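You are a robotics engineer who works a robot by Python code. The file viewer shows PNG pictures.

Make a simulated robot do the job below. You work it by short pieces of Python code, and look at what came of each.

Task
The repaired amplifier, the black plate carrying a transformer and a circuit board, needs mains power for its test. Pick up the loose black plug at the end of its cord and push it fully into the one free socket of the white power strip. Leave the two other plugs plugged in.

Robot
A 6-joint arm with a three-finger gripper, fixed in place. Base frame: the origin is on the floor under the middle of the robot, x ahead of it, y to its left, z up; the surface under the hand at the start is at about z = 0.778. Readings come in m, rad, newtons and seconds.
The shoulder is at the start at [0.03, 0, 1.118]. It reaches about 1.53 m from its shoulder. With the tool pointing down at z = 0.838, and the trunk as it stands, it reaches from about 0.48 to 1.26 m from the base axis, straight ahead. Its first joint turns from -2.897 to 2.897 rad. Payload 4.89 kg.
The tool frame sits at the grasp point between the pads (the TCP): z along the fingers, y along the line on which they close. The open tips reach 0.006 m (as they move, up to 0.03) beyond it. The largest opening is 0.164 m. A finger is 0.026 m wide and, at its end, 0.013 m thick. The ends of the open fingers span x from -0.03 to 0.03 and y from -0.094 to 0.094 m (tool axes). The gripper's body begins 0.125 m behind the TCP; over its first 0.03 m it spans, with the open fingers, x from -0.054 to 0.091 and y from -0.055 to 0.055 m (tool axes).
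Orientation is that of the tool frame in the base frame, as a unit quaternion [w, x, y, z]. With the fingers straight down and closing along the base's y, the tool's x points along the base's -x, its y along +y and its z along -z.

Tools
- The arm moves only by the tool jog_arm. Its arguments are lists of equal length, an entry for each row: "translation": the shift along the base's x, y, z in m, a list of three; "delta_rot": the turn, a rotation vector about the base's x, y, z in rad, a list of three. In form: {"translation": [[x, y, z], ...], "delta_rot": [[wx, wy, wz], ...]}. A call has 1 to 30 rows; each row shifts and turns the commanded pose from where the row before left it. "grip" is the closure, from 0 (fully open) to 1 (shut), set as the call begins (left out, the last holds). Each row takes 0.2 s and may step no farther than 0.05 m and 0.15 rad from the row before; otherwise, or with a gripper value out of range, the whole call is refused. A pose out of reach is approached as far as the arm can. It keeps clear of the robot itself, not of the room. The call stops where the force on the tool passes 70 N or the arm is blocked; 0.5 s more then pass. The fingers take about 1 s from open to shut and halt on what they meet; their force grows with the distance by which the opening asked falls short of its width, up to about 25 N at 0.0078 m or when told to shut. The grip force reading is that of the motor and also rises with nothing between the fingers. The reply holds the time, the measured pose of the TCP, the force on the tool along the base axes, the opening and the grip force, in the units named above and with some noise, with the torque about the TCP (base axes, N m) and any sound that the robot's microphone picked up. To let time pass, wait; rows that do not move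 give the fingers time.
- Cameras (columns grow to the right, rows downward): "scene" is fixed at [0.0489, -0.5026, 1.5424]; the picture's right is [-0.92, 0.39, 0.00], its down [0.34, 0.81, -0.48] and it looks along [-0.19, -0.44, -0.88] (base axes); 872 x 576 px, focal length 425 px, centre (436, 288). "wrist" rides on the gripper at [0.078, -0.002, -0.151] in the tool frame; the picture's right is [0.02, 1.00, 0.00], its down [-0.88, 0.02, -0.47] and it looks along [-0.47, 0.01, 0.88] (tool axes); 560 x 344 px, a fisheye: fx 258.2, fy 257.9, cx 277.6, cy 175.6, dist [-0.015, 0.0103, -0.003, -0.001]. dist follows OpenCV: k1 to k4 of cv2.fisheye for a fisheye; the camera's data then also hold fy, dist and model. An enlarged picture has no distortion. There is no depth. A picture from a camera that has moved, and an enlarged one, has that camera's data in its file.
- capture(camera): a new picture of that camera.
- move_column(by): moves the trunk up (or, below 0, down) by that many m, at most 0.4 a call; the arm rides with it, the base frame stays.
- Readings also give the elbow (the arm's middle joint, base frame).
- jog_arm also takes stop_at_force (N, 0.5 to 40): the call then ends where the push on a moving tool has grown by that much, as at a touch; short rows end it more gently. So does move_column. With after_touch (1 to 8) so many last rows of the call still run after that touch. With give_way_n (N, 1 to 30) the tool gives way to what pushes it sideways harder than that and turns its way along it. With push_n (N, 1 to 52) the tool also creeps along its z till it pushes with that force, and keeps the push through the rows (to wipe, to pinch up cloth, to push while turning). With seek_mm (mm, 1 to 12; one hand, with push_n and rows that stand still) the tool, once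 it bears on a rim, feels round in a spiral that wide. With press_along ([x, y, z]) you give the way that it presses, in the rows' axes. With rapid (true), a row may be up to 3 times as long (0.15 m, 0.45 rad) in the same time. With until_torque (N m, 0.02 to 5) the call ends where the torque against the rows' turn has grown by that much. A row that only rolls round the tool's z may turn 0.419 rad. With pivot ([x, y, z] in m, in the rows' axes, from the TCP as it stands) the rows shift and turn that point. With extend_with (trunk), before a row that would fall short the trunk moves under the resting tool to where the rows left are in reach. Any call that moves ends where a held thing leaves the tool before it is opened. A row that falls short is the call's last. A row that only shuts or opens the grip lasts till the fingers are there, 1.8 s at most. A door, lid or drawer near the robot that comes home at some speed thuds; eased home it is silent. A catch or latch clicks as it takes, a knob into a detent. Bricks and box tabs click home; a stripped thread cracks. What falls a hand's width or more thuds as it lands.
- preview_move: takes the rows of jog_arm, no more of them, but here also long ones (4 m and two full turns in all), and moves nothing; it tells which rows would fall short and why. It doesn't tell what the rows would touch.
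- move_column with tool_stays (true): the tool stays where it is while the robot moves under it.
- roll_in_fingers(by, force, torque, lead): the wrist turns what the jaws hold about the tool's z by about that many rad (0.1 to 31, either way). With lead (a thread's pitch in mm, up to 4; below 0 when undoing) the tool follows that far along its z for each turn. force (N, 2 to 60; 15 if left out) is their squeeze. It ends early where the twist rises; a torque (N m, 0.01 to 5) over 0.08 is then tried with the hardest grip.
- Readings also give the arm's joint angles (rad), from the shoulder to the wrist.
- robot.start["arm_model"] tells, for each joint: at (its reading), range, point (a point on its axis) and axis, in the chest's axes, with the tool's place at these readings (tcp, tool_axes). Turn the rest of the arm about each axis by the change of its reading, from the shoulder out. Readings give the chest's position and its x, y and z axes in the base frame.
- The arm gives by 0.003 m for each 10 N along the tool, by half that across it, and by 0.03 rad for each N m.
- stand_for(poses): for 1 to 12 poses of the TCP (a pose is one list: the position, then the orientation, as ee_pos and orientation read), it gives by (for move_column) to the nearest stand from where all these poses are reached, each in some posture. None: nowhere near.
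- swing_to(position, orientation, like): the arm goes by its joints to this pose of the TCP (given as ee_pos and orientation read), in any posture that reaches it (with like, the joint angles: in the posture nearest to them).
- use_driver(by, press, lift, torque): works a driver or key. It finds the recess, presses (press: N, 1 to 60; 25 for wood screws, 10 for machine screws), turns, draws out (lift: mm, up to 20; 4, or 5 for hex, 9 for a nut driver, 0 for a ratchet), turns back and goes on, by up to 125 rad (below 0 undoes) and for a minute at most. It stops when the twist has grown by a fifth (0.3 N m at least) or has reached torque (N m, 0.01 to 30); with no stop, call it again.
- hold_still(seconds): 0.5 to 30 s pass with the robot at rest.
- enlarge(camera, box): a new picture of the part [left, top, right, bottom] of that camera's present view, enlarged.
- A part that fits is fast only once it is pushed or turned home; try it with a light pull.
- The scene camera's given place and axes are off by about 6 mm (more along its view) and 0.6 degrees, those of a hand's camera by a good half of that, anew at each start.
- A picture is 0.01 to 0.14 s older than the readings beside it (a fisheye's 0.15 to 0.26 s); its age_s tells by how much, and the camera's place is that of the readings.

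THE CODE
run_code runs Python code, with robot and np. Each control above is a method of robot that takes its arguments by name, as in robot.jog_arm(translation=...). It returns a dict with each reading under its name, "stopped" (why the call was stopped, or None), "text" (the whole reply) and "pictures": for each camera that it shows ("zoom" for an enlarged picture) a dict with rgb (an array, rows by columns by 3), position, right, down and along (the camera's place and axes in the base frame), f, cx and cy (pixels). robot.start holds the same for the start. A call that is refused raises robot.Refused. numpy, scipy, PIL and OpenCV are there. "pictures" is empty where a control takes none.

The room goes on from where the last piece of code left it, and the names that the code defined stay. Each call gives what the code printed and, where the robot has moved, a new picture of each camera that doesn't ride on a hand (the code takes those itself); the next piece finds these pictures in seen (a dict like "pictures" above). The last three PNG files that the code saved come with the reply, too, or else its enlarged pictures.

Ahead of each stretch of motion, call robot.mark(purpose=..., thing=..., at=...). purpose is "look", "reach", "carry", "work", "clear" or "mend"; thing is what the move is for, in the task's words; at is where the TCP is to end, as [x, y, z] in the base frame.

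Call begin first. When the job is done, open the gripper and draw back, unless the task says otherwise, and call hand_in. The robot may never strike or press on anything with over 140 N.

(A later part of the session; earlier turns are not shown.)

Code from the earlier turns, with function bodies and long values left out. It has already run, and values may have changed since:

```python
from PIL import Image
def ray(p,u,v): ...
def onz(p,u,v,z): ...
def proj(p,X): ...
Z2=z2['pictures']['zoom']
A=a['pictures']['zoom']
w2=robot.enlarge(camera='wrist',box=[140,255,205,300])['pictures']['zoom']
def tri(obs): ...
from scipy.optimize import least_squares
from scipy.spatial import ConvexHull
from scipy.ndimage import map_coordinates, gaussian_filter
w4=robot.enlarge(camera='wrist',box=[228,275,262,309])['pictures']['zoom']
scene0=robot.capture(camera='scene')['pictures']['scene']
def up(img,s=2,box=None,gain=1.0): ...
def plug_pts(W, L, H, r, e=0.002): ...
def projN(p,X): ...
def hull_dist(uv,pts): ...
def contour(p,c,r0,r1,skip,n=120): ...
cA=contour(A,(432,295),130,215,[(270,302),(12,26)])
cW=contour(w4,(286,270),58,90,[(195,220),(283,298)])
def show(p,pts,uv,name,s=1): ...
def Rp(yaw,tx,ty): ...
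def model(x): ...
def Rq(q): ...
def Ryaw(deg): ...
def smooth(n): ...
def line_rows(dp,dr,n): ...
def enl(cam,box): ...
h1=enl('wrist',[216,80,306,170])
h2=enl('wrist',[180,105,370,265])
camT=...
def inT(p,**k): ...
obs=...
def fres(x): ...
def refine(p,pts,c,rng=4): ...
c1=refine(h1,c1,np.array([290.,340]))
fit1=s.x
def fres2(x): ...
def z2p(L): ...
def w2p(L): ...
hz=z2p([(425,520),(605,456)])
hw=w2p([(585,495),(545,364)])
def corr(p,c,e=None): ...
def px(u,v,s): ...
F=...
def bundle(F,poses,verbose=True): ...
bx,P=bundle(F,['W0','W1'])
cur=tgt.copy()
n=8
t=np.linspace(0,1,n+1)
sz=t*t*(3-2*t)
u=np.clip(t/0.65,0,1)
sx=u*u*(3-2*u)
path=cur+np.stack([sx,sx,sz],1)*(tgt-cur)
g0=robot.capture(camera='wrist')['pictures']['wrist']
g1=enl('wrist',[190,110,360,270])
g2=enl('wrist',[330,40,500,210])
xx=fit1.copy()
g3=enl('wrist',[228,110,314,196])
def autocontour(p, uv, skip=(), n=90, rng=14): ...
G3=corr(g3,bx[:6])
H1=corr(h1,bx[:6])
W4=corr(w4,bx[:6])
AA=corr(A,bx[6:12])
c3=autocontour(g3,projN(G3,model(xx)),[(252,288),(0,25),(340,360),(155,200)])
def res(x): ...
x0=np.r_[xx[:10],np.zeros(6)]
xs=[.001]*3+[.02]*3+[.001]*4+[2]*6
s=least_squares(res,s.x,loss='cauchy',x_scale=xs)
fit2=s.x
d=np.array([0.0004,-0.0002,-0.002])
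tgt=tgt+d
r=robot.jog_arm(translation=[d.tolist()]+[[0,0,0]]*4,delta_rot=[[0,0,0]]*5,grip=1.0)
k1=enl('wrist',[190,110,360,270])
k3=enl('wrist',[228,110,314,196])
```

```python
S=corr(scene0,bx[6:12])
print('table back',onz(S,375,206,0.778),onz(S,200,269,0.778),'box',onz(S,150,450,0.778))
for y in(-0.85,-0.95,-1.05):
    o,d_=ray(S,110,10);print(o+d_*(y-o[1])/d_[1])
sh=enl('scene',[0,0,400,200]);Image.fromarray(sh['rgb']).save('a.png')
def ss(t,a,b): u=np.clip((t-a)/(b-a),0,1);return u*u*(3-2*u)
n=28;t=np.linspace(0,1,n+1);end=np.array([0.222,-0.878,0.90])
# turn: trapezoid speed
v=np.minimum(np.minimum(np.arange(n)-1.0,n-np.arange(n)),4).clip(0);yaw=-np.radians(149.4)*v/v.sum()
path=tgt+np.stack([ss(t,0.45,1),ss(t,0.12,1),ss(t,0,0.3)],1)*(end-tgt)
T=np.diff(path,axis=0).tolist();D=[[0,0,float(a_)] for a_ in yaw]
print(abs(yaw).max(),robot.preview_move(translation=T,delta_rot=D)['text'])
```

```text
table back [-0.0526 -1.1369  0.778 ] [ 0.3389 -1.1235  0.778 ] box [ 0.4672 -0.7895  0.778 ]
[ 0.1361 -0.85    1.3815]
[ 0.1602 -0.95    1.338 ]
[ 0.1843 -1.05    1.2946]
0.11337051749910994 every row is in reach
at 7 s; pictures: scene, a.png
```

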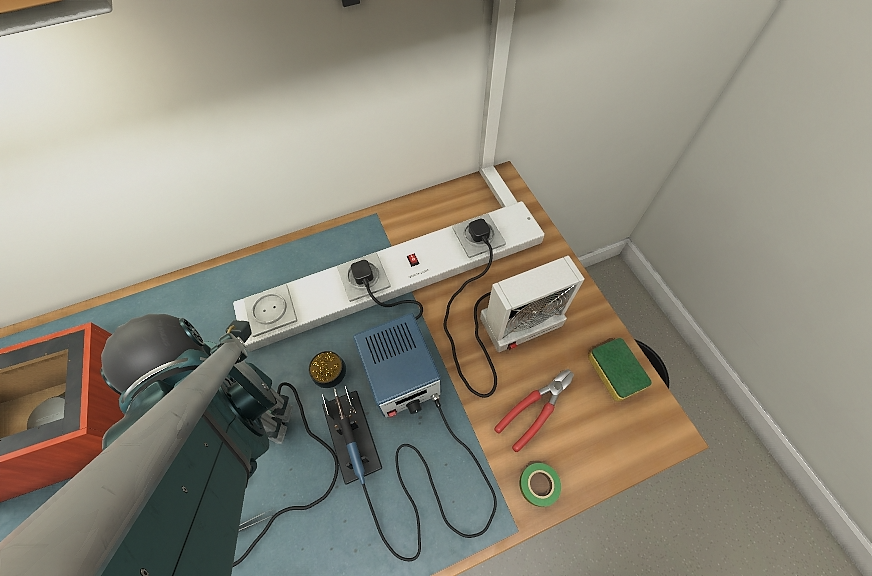

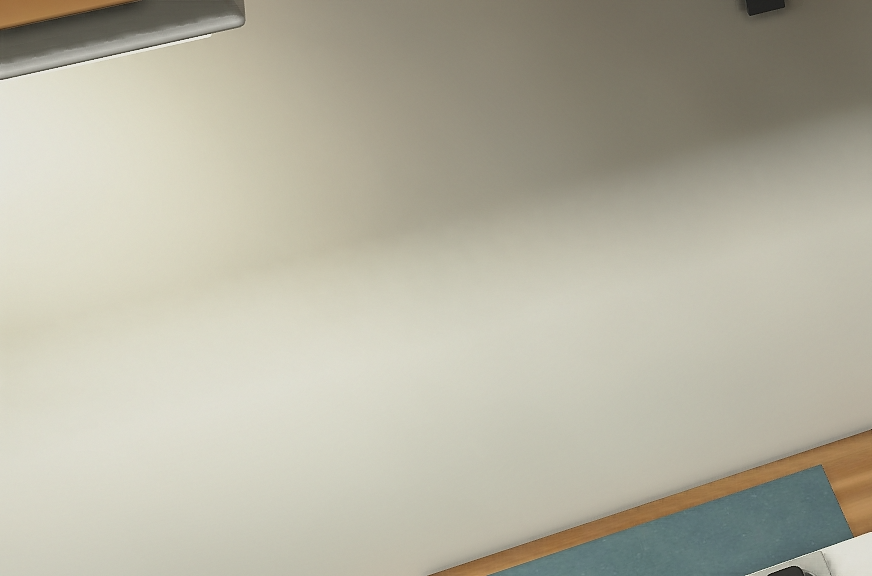

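```python
n=25;t=np.linspace(0,1,n+1);end=np.array([0.220,-0.878,0.895])
v=np.minimum(np.minimum(np.arange(n)-1.0,n-np.arange(n)),4).clip(0);yaw=-np.radians(149.4)*v/v.sum()
path=tgt+np.stack([ss(t,0.45,1),ss(t,0.12,1),ss(t,0,0.3)],1)*(end-tgt)
T=np.diff(path,axis=0).tolist();D=[[0,0,float(a_)] for a_ in yaw]
robot.mark(purpose='carry',thing='loose black plug to the free socket',at=[0.2148,-0.9476,0.882])
r=robot.jog_arm(translation=T,delta_rot=D);tgt=end
print(r['text']);r_c=r
m0=robot.capture(camera='wrist')['pictures']['wrist']
m1=enl('wrist',[190,110,360,290]);m3=enl('wrist',[228,110,314,196])
Image.fromarray(up(m0['rgb'],2)).save('a.png');Image.fromarray(up(m1['rgb'],2)).save('b.png')
Image.fromarray(up(m3['rgb'],1.8)).save('c.png')
```

```text
time: 12.5
ee_pos: [0.2191, -0.8787, 0.8942]
orientation: [0.001, 0.707, 0.707, 0.002]
ft_force: [0.6, -0.8, -0.1]
ft_torque: [0.0, 0.02, 0.03]
width: 0.0363
finger_force: 24.9
joint angles: [1.36, 0.73, 0.0, 2.311, 0.003, 1.573, 0.209]
elbow: [0.1153, -0.3858, 1.5605]
joints allow a turn about the tool's z of: [2.793, -3.142]
trunk travel left (down, up): [-0.165, 0.225]
chest position: [0.0008, -0.0, 1.1183]
chest axes: [[1.0, 0.0, 0.0], [0.0, 1.0, 0.0001], [0.0, -0.0001, 1.0]]
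at 12 s; pictures: scene, a.png, b.png, c.png
```

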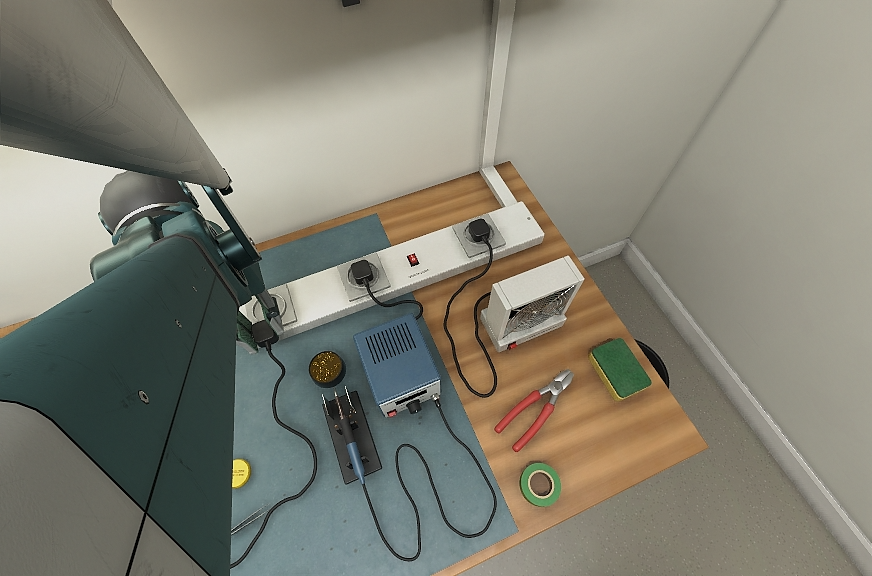

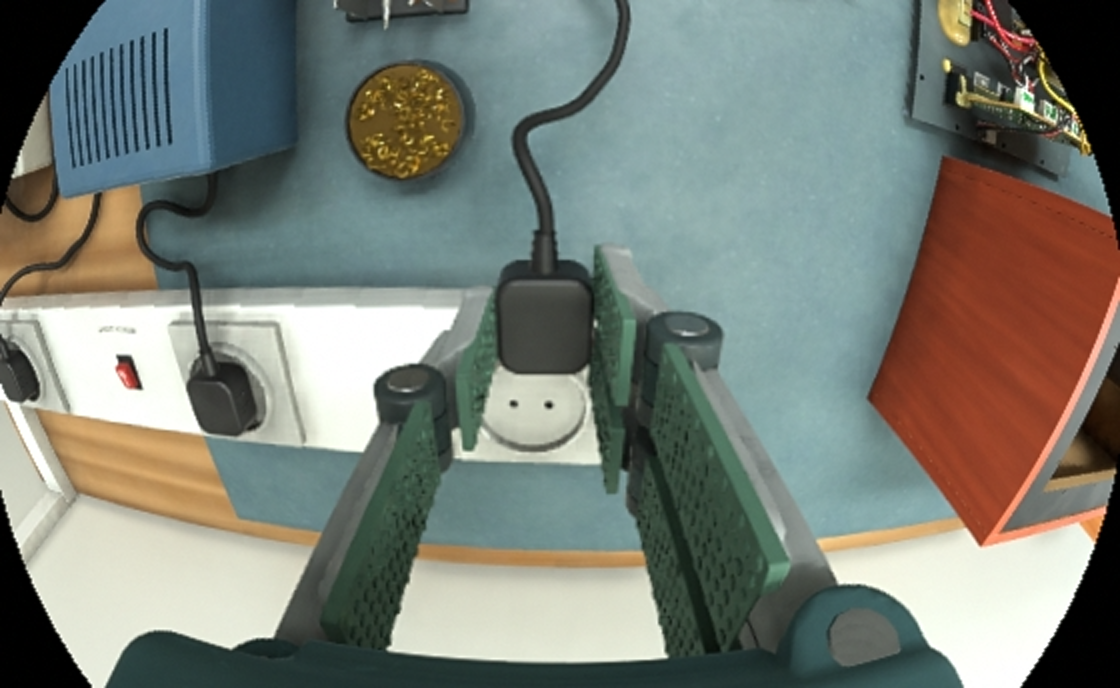

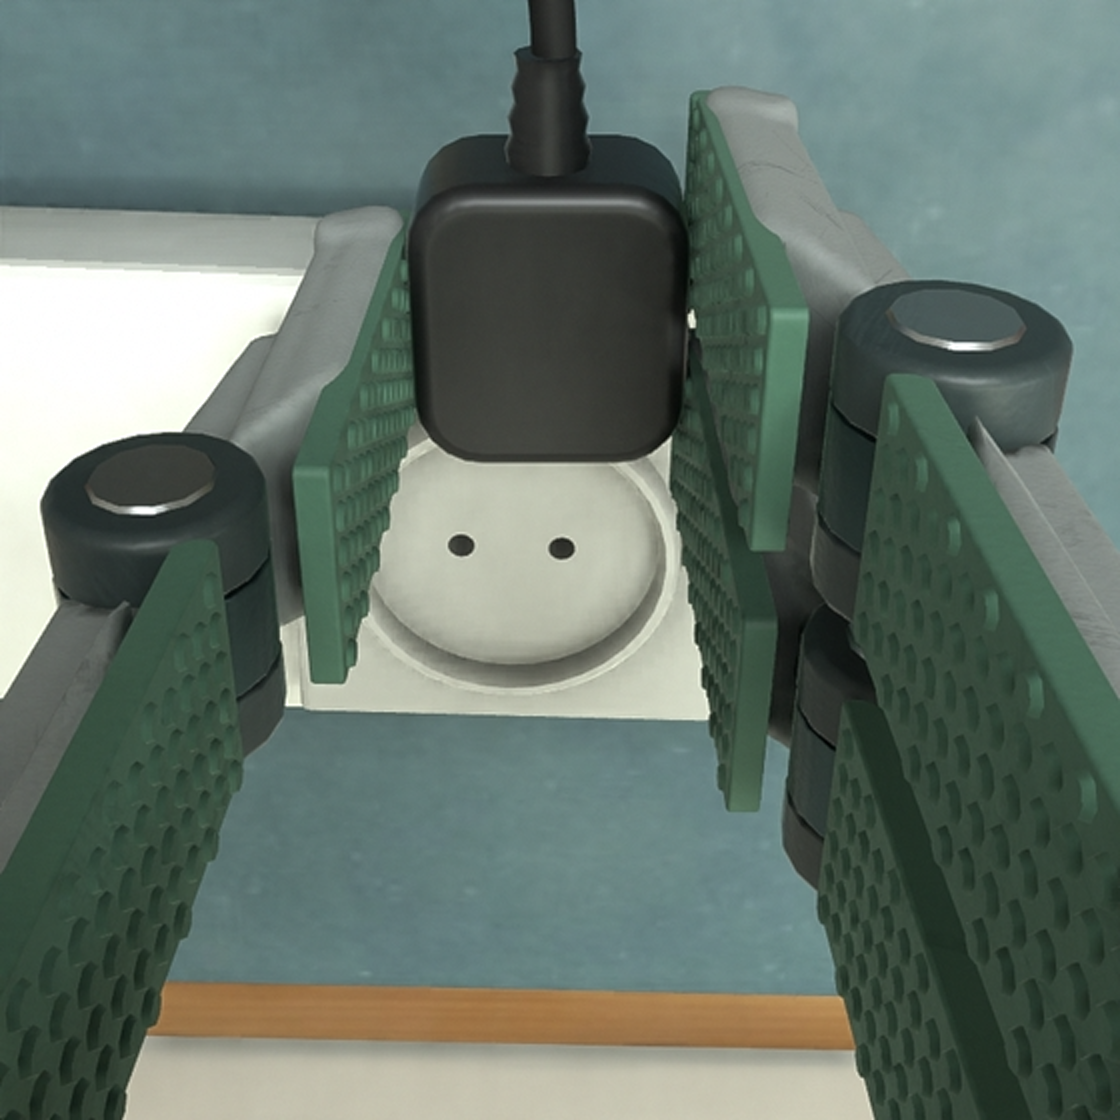

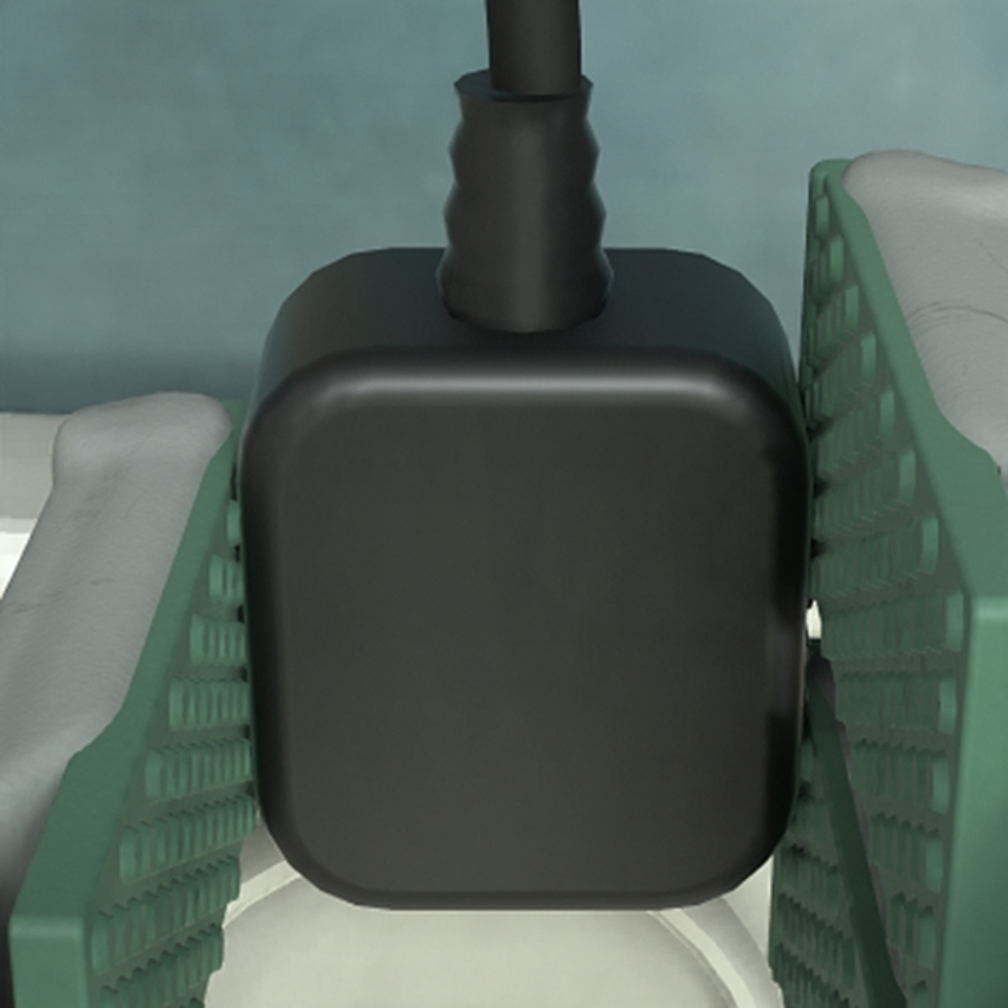

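```python
m2=enl('wrist',[235,172,297,234]);m4=enl('wrist',[150,0,250,100]);m5=enl('wrist',[20,0,170,235])
s3=enl('scene',[230,300,300,360])
def blob(p,q,rad):
    g=p['rgb'].astype(float).mean(2);yy,xx_=np.mgrid[:g.shape[0],:g.shape[1]]
    for _ in range(3):
        m=(xx_-q[0])**2+(yy-q[1])**2<rad**2;hi=np.percentile(g[m],80);lo=np.percentile(g[m],5)
        w_=np.clip(((hi-g)/(hi-lo)-0.25)/0.5,0,1)*m;q=np.array([(w_*xx_).sum(),(w_*yy).sum()])/w_.sum()
    return q
M2=corr(m2,bx[:6])
qL=blob(m2,projN(M2,P['hL']),38);qR=blob(m2,projN(M2,P['hR']),38)
print(qL,projN(M2,P['hL']),qR,projN(M2,P['hR']))
for z in(0.817,0.8194):
    a_,b_=onz(M2,*qL,z),onz(M2,*qR,z);print(a_,b_,np.linalg.norm(a_-b_))
print(projN(corr(m4,bx[:6]),P['iron'])*1.6,projN(corr(m5,bx[:6]),np.array([P['vent'],P['vent2']]))*2)
Image.fromarray(up(m4['rgb'],1.6)).save('a.png');Image.fromarray(up(m5['rgb'],2)).save('b.png');Image.fromarray(up(s3['rgb'],1.4,gain=1.5)).save('c.png')
```

```text
[353.6704 271.5765] [357.3949 261.6716] [209.5302 267.2701] [211.8679 259.3693]
[ 0.2238 -0.9508  0.817 ] [ 0.2048 -0.9505  0.817 ] 0.018994567990368583
[ 0.2237 -0.9492  0.8194] [ 0.2049 -0.9488  0.8194] 0.018795528877843727
[401.0418 210.872 ] [[416.914  523.1189]
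 [167.0367 513.826 ]]
at 12 s; pictures: a.png, b.png, c.png
```

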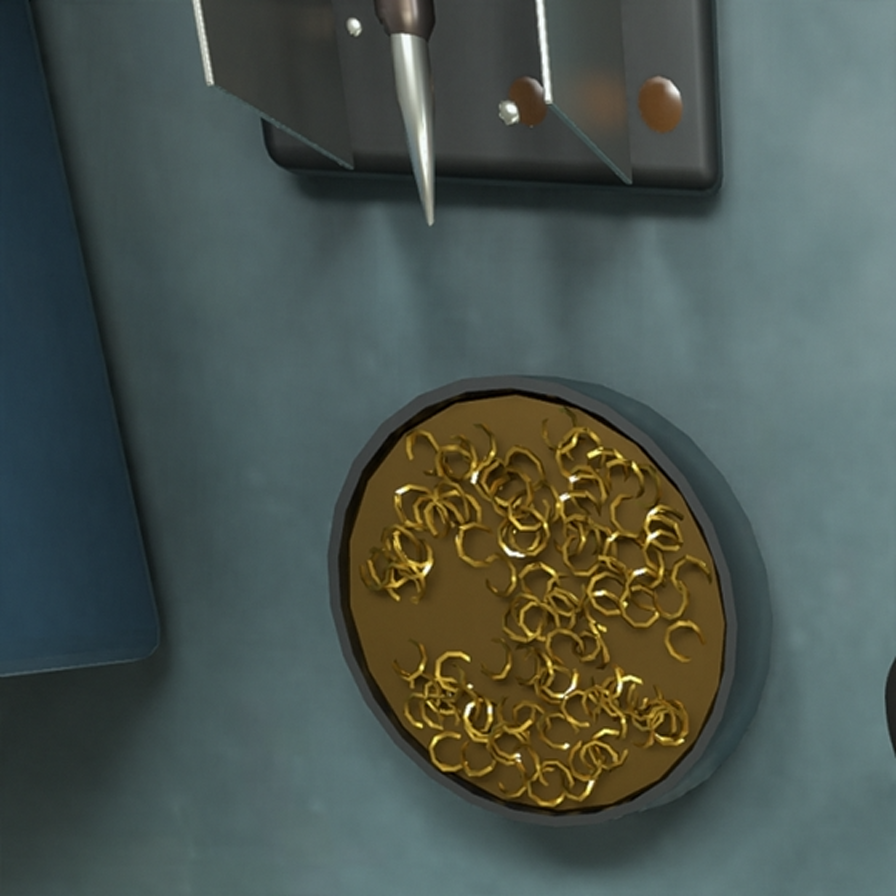

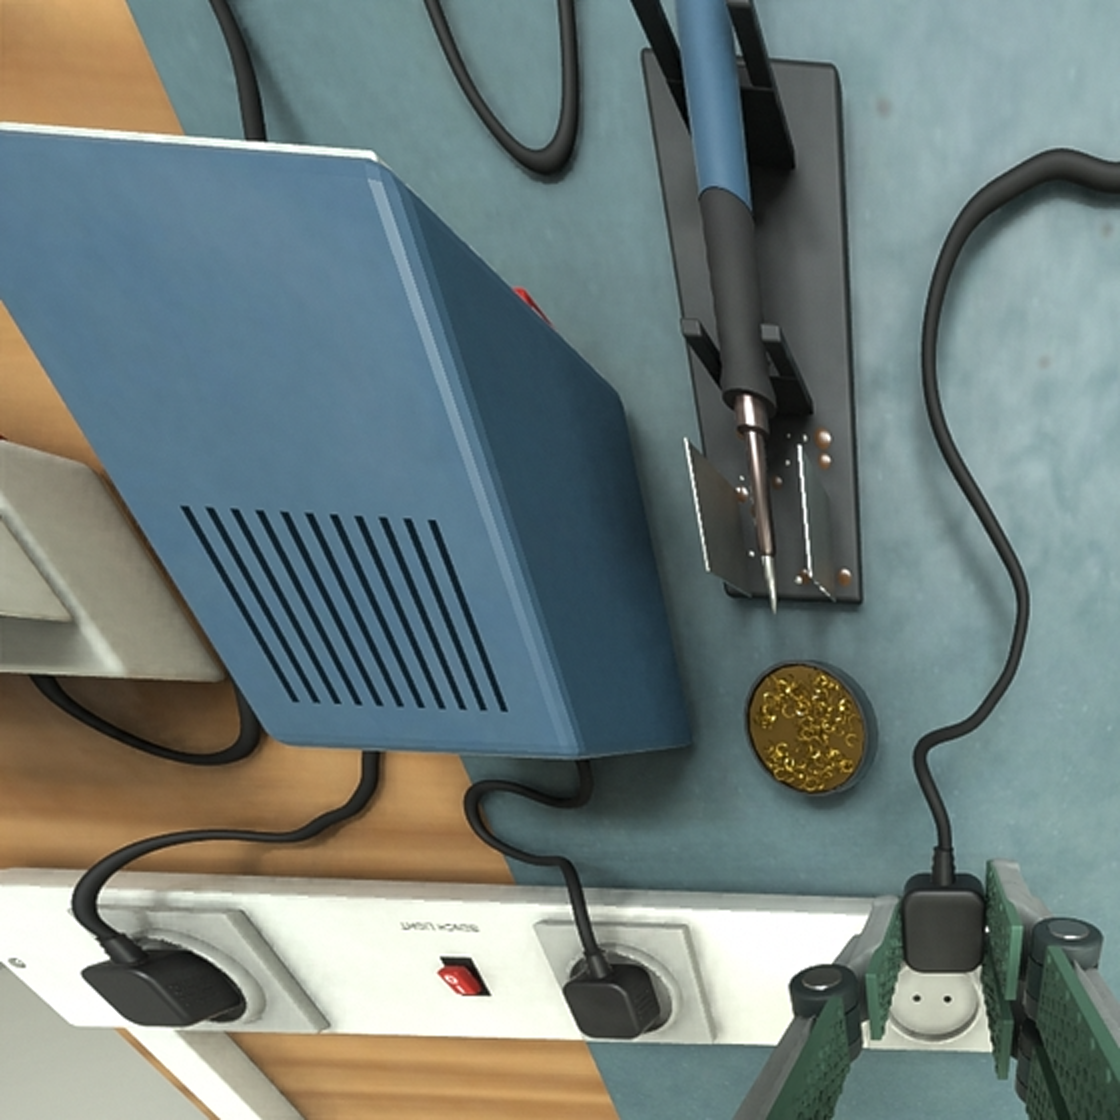

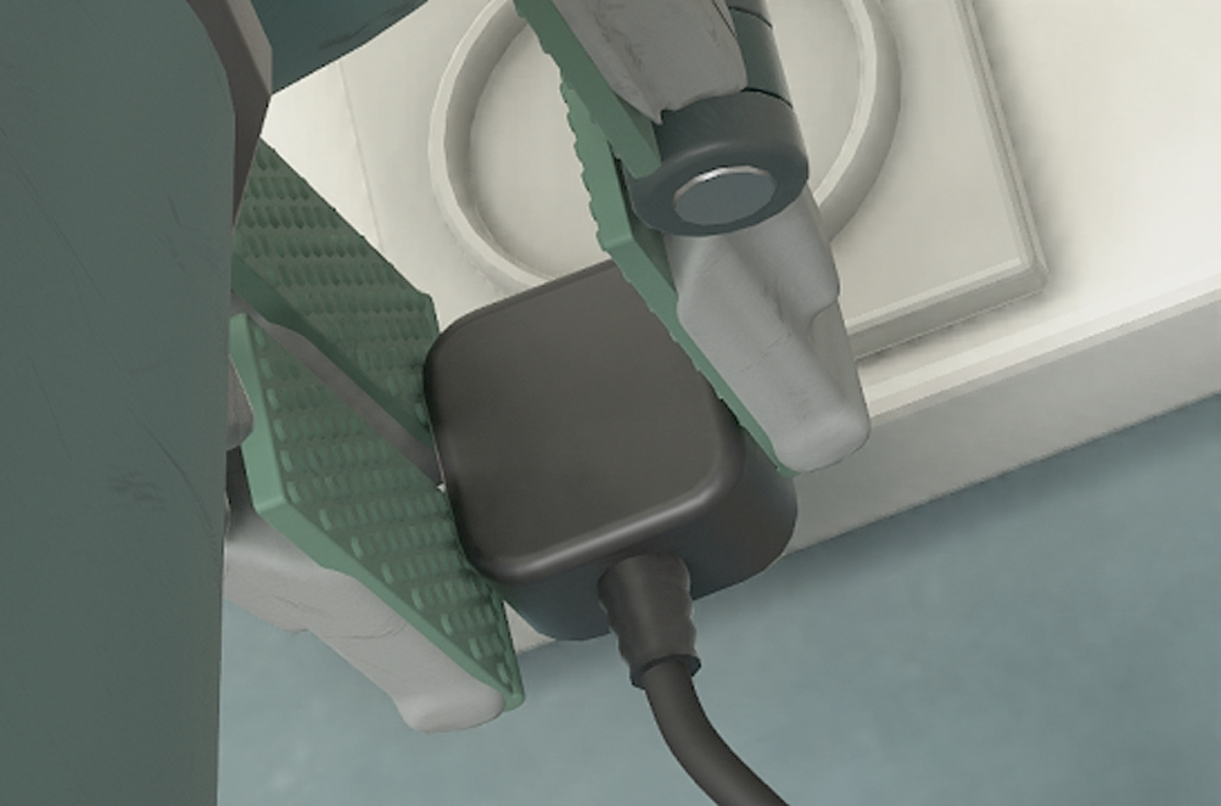

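```python
F2={k:list(v) for k,v in F.items()}
F2['hL']=[('S',Z2,blob(Z2,hz[0],18)),('W0',w2,blob(w2,hw[0],12)),('W3',m2,qL)]
F2['hR']=[('S',Z2,blob(Z2,hz[1],18)),('W0',w2,blob(w2,hw[1],12)),('W3',m2,qR)]
F2['iron']+=[('W2',g2,px(263,370,1.6)),('W3',m4,px(431,225,1.6))]
F2['sh1']+=[('W2',g2,px(213,473,1.6)),('W3',m4,px(548,101,1.6))]
F2['sh2']+=[('W2',g2,px(258,611,1.6)),('W3',m5,px(799,444,2))]
F2['sh3']+=[('W2',g2,px(407,373,1.6)),('W3',m4,px(211,84,1.6))]
F2['sh4']+=[('W2',g2,px(437,527,1.6)),('W3',m5,px(685,438,2))]
F2['vent']+=[('W3',m5,px(433,520,2))];F2['vent2']+=[('W3',m5,px(184,506,2))]
F2['sp1']+=[('W3',m5,px(1044,361,2))];F2['sp2']+=[('W3',m5,px(1107,230,2))]
F2['tw']+=[('W2',g1,px(743,915,2))]
F2['plug']=[('S',A,projN(AA,fit2[:3])+fit2[10:12]),('W0',w4,projN(W4,fit2[:3])+fit2[12:14]),('W1',h1,projN(H1,fit2[:3])+fit2[14:16]),('W2',g3,projN(G3,fit2[:3]))]
import inspect
src_sig=[0.0005]*3+[0.001]*3
def bundle2(F,poses,psig):
    names=list(F);n0=12+5+6*len(poses)
    X0=[P[k] for k in names]
    def getc(x,g,p_):
        if g=='S':return corr(p_,x[6:12])
        i=poses.index(g);return corr(p_,x[:6],x[17+6*i:23+6*i])
    def rs(x):
        out=[x[:3]/0.0035,x[3:6]/0.005,x[6:9]/[0.006,0.006,0.01],x[9:12]/0.01,(x[17:n0].reshape(-1,6)/psig).ravel()]
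        Pp=dict(zip(names,x[n0:].reshape(-1,3)));cache={}
        for k in names:
            for g,p_,uv in F[k]:
                if id(p_) not in cache:cache[id(p_)]=getc(x,g,p_)
                out.append((projN(cache[id(p_)],Pp[k])-uv)/(0.4 if k in('hL','hR') else 0.8))
        w_,c,zt,zb,hb=x[12:17];h=0.0687/2;Q=[]
        for y,cx_ in((-1,0),(1,c),(1,-c)):
            for z,hh in((zt,h),(zb,hb)):
                for sx in(1,-1):Q.append([cx_+sx*w_/2,y*hh,z])
        out.append((projN(corr(inT(h2),x[:6]),np.array(Q))-obs).ravel()/1.5)
        out.append([(zt-0.03)/0.001,(Pp['sp1'][2]-0.7785)/0.0015,(Pp['sp2'][2]-Pp['sp1'][2])/0.0003,(Pp['hL'][2]-Pp['hR'][2])/0.0001,(Pp['pc'][2]-Pp['hL'][2])/0.0007])
        return np.concatenate(out)
    x0=np.concatenate([bx[:17],np.zeros(6*len(poses)),np.ravel(X0)])
    s=least_squares(rs,x0,x_scale=0.001,loss='soft_l1',max_nfev=40)
    sd=np.sqrt(np.diag(np.linalg.inv(s.jac.T@s.jac)));Pp=dict(zip(names,s.x[n0:].reshape(-1,3)))
    print('wrist',s.x[:6],sd[:6]);print('scene',s.x[6:12]);print('fing',s.x[12:17]);print(s.x[17:n0].reshape(-1,6));print('rms',np.sqrt(np.mean(s.fun**2)),abs(s.fun).max())
    for i,k in enumerate(names):print(k,Pp[k],sd[n0+3*i:n0+3*i+3])
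    return s.x,Pp
by,P2=bundle2(F2,['W0','W1','W2','W3'],np.array([0.0007]*3+[0.002,0.002,0.005]))
e3=by[35:41];M3=corr(m3,by[:6],e3)
xx=fit2[:10].copy();xx[:6]=[0.220,-0.878,0.8787,0,0,0]
c4=autocontour(m3,projN(M3,model(xx)),[(250,290),(0,45),(325,360),(140,215)])
def res(x): return np.r_[hull_dist(projN(M3,model(np.r_[x,fit2[6:10]])),c4)*2,x[4:6]/0.02]
s=least_squares(res,xx[:6],loss='soft_l1',x_scale=[.001]*3+[.02]*3);print(s.x,np.degrees(s.x[3:]),np.median(abs(s.fun)));fit3=np.r_[s.x,fit2[6:10]]
show(m3,c4,projN(M3,model(fit3)),'a.png',1.8);show(s3,[],projN(corr(s3,by[6:12]),model(fit3)),'b.png',1.4)
tip=fit3[:3]+Rp(*fit3[3:6])@[0,0,-0.041];hc=(P2['hL']+P2['hR'])/2;dh=P2['hL']-P2['hR']
print('tip',tip,'hole',hc,'d',hc-tip,'hole yaw',np.degrees(np.arctan2(dh[1],dh[0])),np.linalg.norm(dh))
M1=corr(m1,by[:6],e3);a_,b_=onz(M1,*px(305,709,2),hc[2]),onz(M1,*px(700,720,2),hc[2]);print('edge',np.degrees(np.arctan2(*(b_-a_)[1::-1])))
```

```text
wrist [ 0.0034 -0.0037 -0.0033  0.0003  0.0049  0.0014] [0.0004 0.0006 0.0011 0.0018 0.0023 0.0021]
scene [-0.0017  0.009   0.0086  0.0008 -0.0146  0.0077]
fing [ 0.0252  0.0168  0.0296 -0.0366  0.0367]
[[-0.0001 -0.0001  0.0001  0.0001 -0.0007 -0.0036]
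 [ 0.0007  0.     -0.0011 -0.0009 -0.0001 -0.0016]
 [ 0.0001 -0.0003  0.0007  0.0005 -0.0004 -0.0035]
 [-0.001   0.0004  0.0003  0.0013  0.0013  0.0155]]
rms 0.5533077679909627 3.106438404757825
hL [ 0.225  -0.949   0.8181] [0.0008 0.0008 0.0014]
hR [ 0.206  -0.949   0.8181] [0.0008 0.0008 0.0014]
pc [ 0.2564 -0.9078  0.8173] [0.0008 0.0008 0.0014]
iron [ 0.1457 -0.7597  0.8151] [0.0006 0.0006 0.0012]
sh1 [ 0.1651 -0.7493  0.8279] [0.0006 0.0005 0.0012]
sh2 [ 0.1652 -0.7137  0.8275] [0.0006 0.0006 0.0012]
sh3 [ 0.1262 -0.7494  0.8277] [0.0006 0.0006 0.0012]
sh4 [ 0.1262 -0.7136  0.8274] [0.0006 0.0006 0.0012]
sp1 [ 0.2538 -0.6674  0.7777] [0.0008 0.0007 0.0012]
sp2 [ 0.2723 -0.6341  0.7776] [0.0008 0.0007 0.0012]
tw [ 0.2928 -0.6207  0.7784] [0.0009 0.0008 0.0013]
tw2 [ 0.4074 -0.612   0.786 ] [0.0012 0.0009 0.0015]
plug [ 0.2605 -0.7483  0.8199] [0.0007 0.0006 0.0012]
vent [ 0.0654 -0.7498  0.8698] [0.0006 0.0006 0.0012]
vent2 [-0.0045 -0.7498  0.8702] [0.0007 0.0006 0.0013]
[ 0.2212 -0.8791  0.8823 -0.1607  0.278   0.1484] [-9.2059 15.9297  8.5023] 7.12367227059778
tip [ 0.217  -0.8671  0.8434] hole [ 0.2155 -0.949   0.8181] d [-0.0015 -0.0819 -0.0253] hole yaw 0.05531628599810085 0.018937519769755322
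edge -0.0038838470866546185
at 12 s; pictures: a.png, b.png
```

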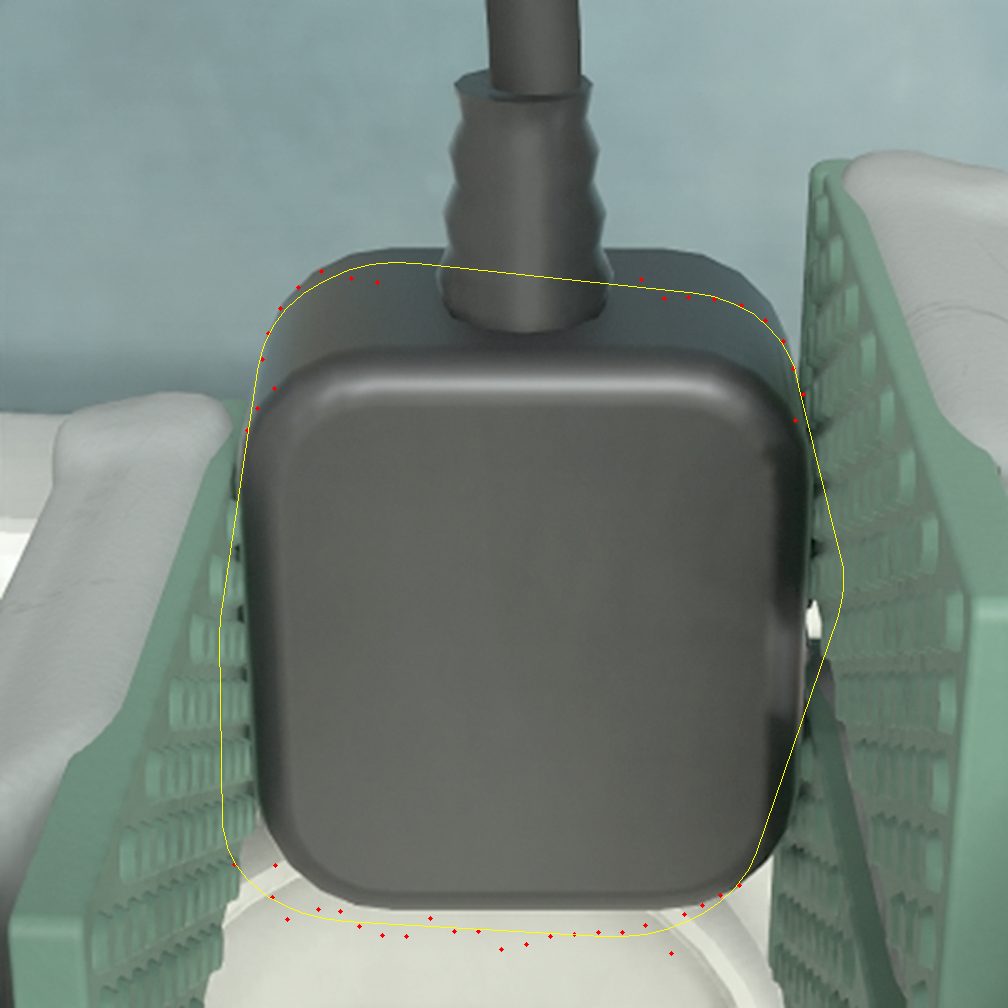

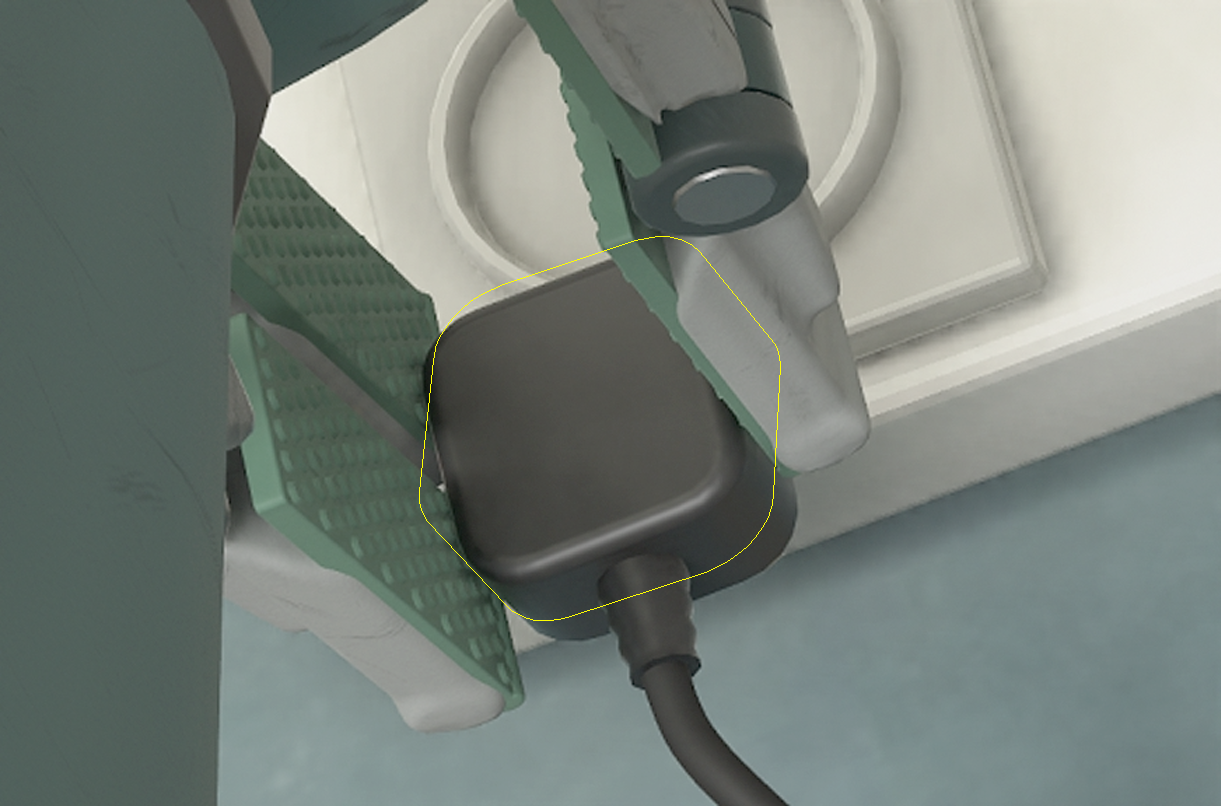

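```python
xx[:6]=[0.220,-0.876,0.8787,0.015,0,0]
c4=autocontour(m3,projN(M3,model(xx)),[(250,290),(0,45),(325,360),(140,215)],rng=20)
S3=corr(s3,by[6:12])
cs=np.array([px(*q,1.4) for q in [(600,264),(560,278),(520,292),(480,308),(450,323),(433,343),(424,375),(530,625),(555,639),(590,638),(710,592),(745,580),(780,555),(796,515)]])
def res(x):
    X=model(np.r_[x[:6],fit2[6:10]])
    return np.r_[hull_dist(projN(M3,X),c4)*2,x[4:6]/0.02,hull_dist(projN(S3,X)+x[6:8],cs)/1.0,x[6:8]/4]
s=least_squares(res,np.r_[xx[:6],0,0],loss='soft_l1',x_scale=[.001]*3+[.02]*3+[2,2]);print(s.x,np.degrees(s.x[3:6]),np.median(abs(s.fun)));fit3=np.r_[s.x[:6],fit2[6:10]]
show(m3,c4,projN(M3,model(fit3)),'a.png',1.8);show(s3,cs,projN(S3,model(fit3)),'b.png',1.4)
tip=fit3[:3]+Rp(*fit3[3:6])@[0,0,-0.041]
print('tip',tip,'hole',hc,'d',hc-tip)
Rm=np.stack([m3['right'],m3['down'],m3['along']],1)@np.stack([camT['right'],camT['down'],camT['along']],0)
print('tcp by cam',m3['position']-Rm@camT['position'],Rm)
```

```text
[ 0.2217 -0.8755  0.8789  0.0099  0.0246  0.0516  1.306  -0.5365] [0.5685 1.4118 2.9538] 0.6335343882496716
tip [ 0.2196 -0.8745  0.8379] hole [ 0.2155 -0.949   0.8181] d [-0.004  -0.0745 -0.0199]
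tcp by cam [ 0.2209 -0.8776  0.8945] [[-0.0041  1.      0.0035]
 [ 0.9999  0.0042 -0.0003]
 [-0.0004  0.0036 -0.9999]]
at 12 s; pictures: a.png, b.png
```

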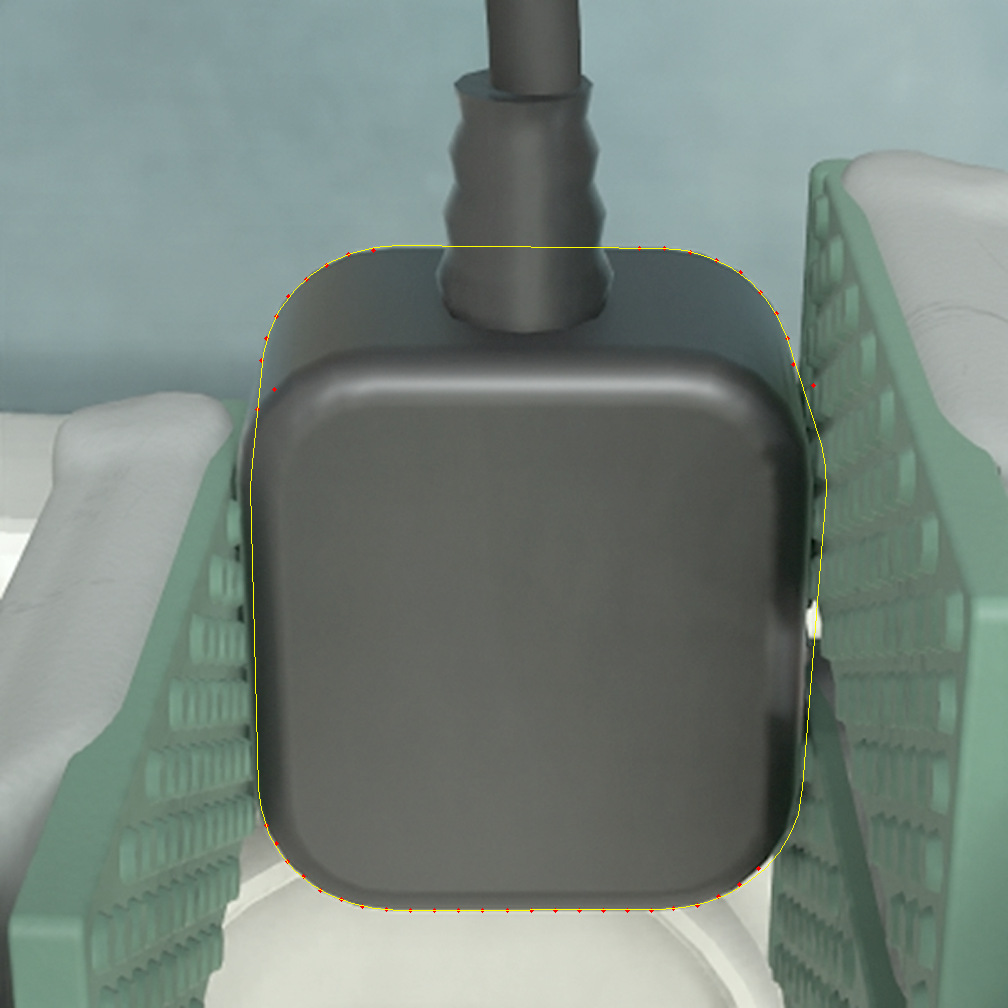

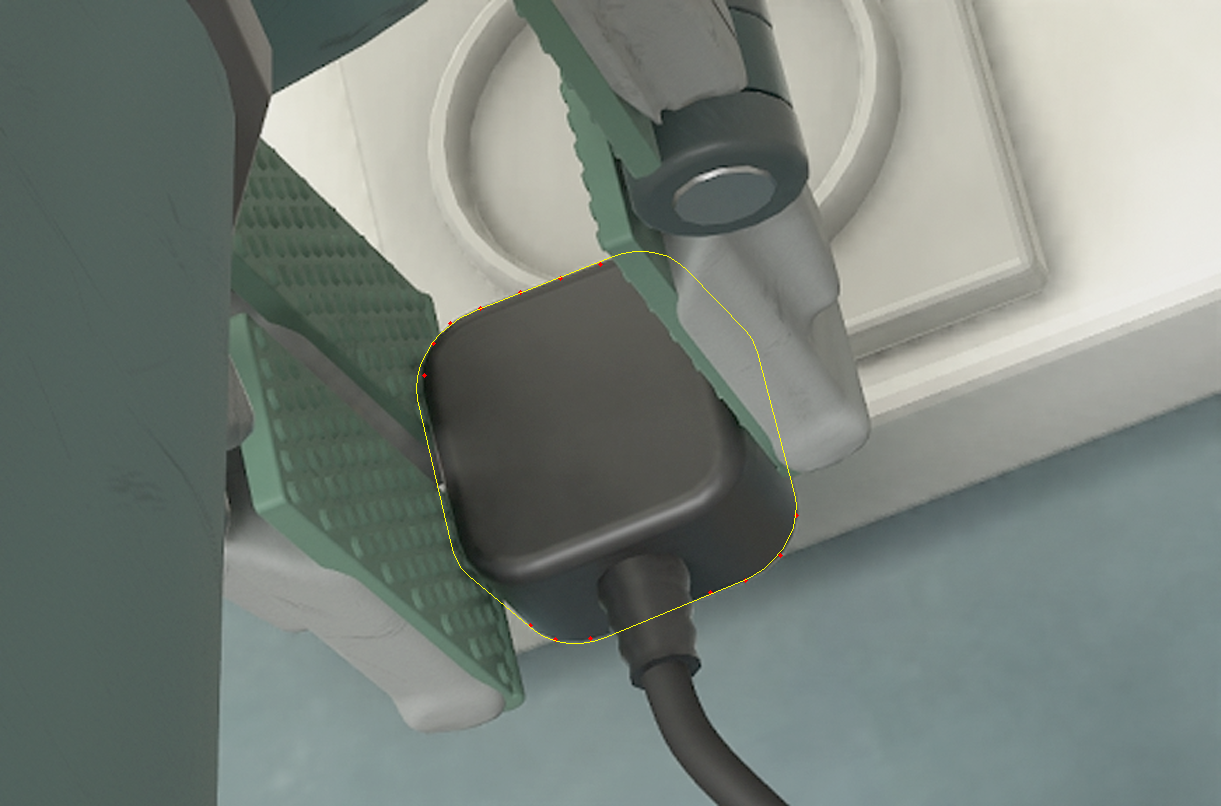

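```python
side=np.array([px(*q,1.8) for q in [(239,465),(242,580),(247,700),(251,780),(811,465),(806,580),(798,750),(247,405),(258,362),(803,400),(794,355)]])
keep=(c4[:,1]*1.8<345)|(c4[:,1]*1.8>800)
c5=np.vstack([c4[keep],side])
def res(x):
    X=model(np.r_[x[:6],fit2[6:10]])
    return np.r_[hull_dist(projN(M3,X),c5)*2,x[4:6]/0.01,hull_dist(projN(S3,X)+x[6:8],cs)/2.0,x[6:8]/4]
s=least_squares(res,np.r_[xx[:6],0,0],loss='soft_l1',x_scale=[.001]*3+[.02]*3+[2,2]);print(s.x,np.degrees(s.x[3:6]),np.median(abs(s.fun)));fit3=np.r_[s.x[:6],fit2[6:10]]
show(m3,c5,projN(M3,model(fit3)),'a.png',1.8);show(s3,cs,projN(S3,model(fit3)),'b.png',1.4)
tip=fit3[:3]+Rp(*fit3[3:6])@[0,0,-0.041]
print('tip',tip,'hole',hc,'d',hc-tip)
# where is the pin under the plug? check with the start views
W4b=corr(w4,by[:6],by[17:23]);Ab=corr(A,by[6:12])
pt,_=tri([(Ab,567,342),(W4b,*px(497,271,1.6))]);print('pin tip',pt,_,Rp(*fit2[3:6]).T@(pt-P2['plug']),Rp(fit2[3],0,0).T@(pt-P2['plug']))
```

```text
[ 0.2209 -0.8752  0.8789  0.0366  0.0052 -0.0017  0.8187 -0.5137] [ 2.0964  0.3003 -0.0954] 0.5836873815013917
tip [ 0.2209 -0.875   0.8379] hole [ 0.2155 -0.949   0.8181] d [-0.0054 -0.074  -0.0198]
pin tip [ 0.2523 -0.744   0.7791] [0.0, 0.0] [ 0.0094  0.     -0.0408] [ 0.0093  0.0005 -0.0409]
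at 12 s; pictures: a.png, b.png
```

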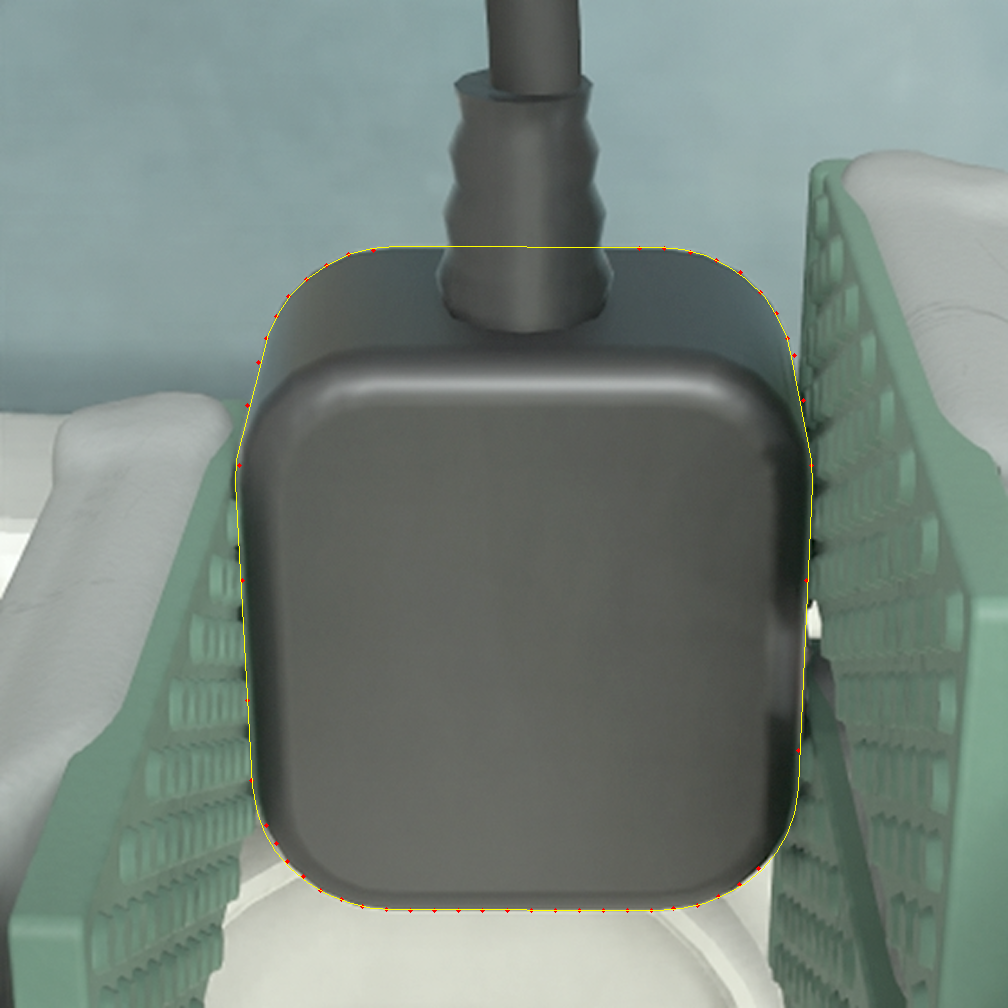

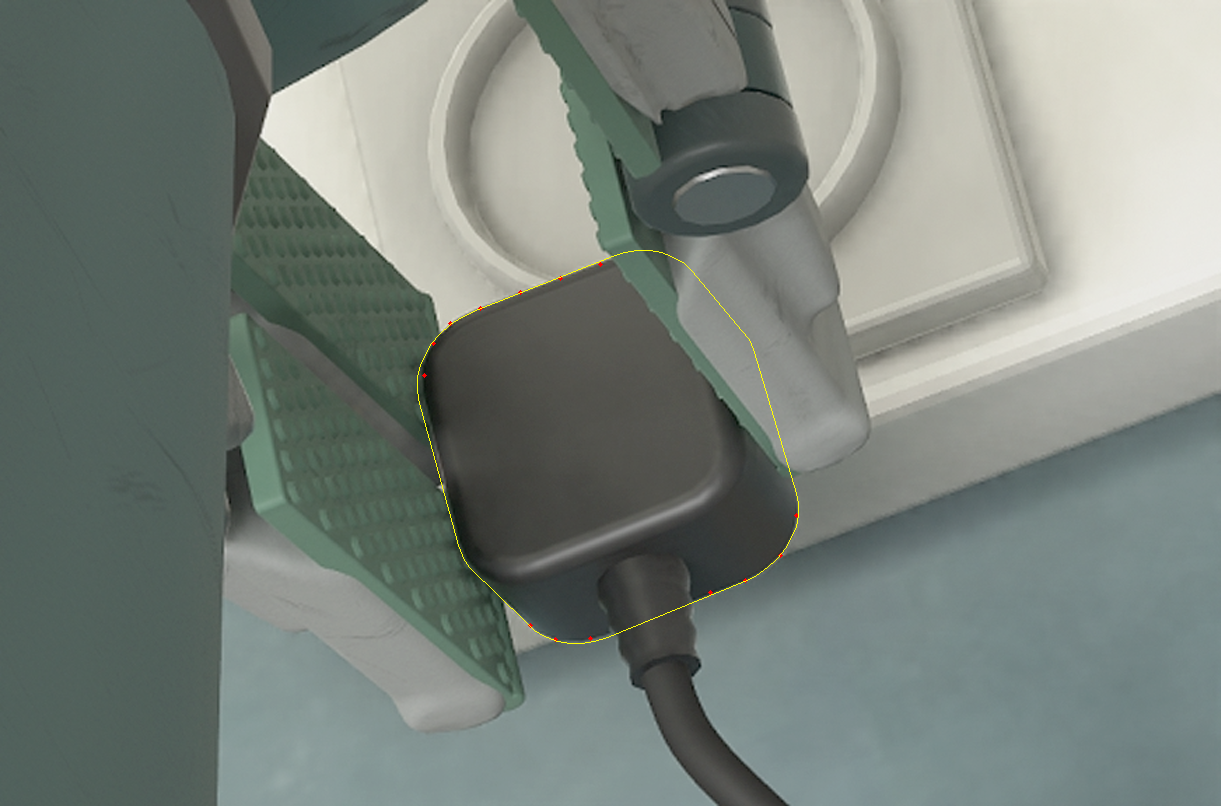

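```python
n=9;t=np.linspace(0,1,n+1);d=np.array([-0.0055,-0.074,-0.0155])
path=np.stack([ss(t,0,0.85),ss(t,0,0.85),ss(t,0.4,1)],1)*d
yaw=-0.033*np.diff(ss(t,0,0.8))
robot.mark(purpose='carry',thing='loose black plug to the free socket',at=(tgt+d).tolist())
r=robot.jog_arm(translation=np.diff(path,axis=0).tolist(),delta_rot=[[0,0,float(a_)] for a_ in yaw]);tgt=tgt+d
print(r['text'],tgt)
n1=enl('wrist',[190,70,360,240]);n3=enl('wrist',[228,110,314,196]);n5=enl('wrist',[20,40,200,220])
s4=enl('scene',[225,270,325,350])
Image.fromarray(up(n1['rgb'],2)).save('a.png');Image.fromarray(up(n5['rgb'],1.6)).save('b.png')
xx=fit3.copy();xx[:6]=[hc[0],hc[1],0.8789-0.0155,0,0,0]
show(s4,[],projN(corr(s4,by[6:12]),model(xx)),'c.png',1.6)
```

```text
time: 14.7
ee_pos: [0.216, -0.9527, 0.8789]
orientation: [0.001, 0.718, 0.696, 0.0]
ft_force: [0.0, 0.4, -0.9]
ft_torque: [0.0, 0.04, 0.0]
width: 0.0363
finger_force: 24.6
joint angles: [1.379, 0.838, 0.0, 2.239, 0.0, 1.571, 0.223]
elbow: [0.1125, -0.4324, 1.517]
joints allow a turn about the tool's z of: [2.793, -3.142]
trunk travel left (down, up): [-0.165, 0.225]
chest position: [0.0008, -0.0, 1.1183]
chest axes: [[1.0, 0.0, 0.0], [0.0, 1.0, 0.0], [0.0, 0.0, 1.0]] [ 0.2145 -0.952   0.8795]
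at 15 s; pictures: scene, a.png, b.png, c.png
```

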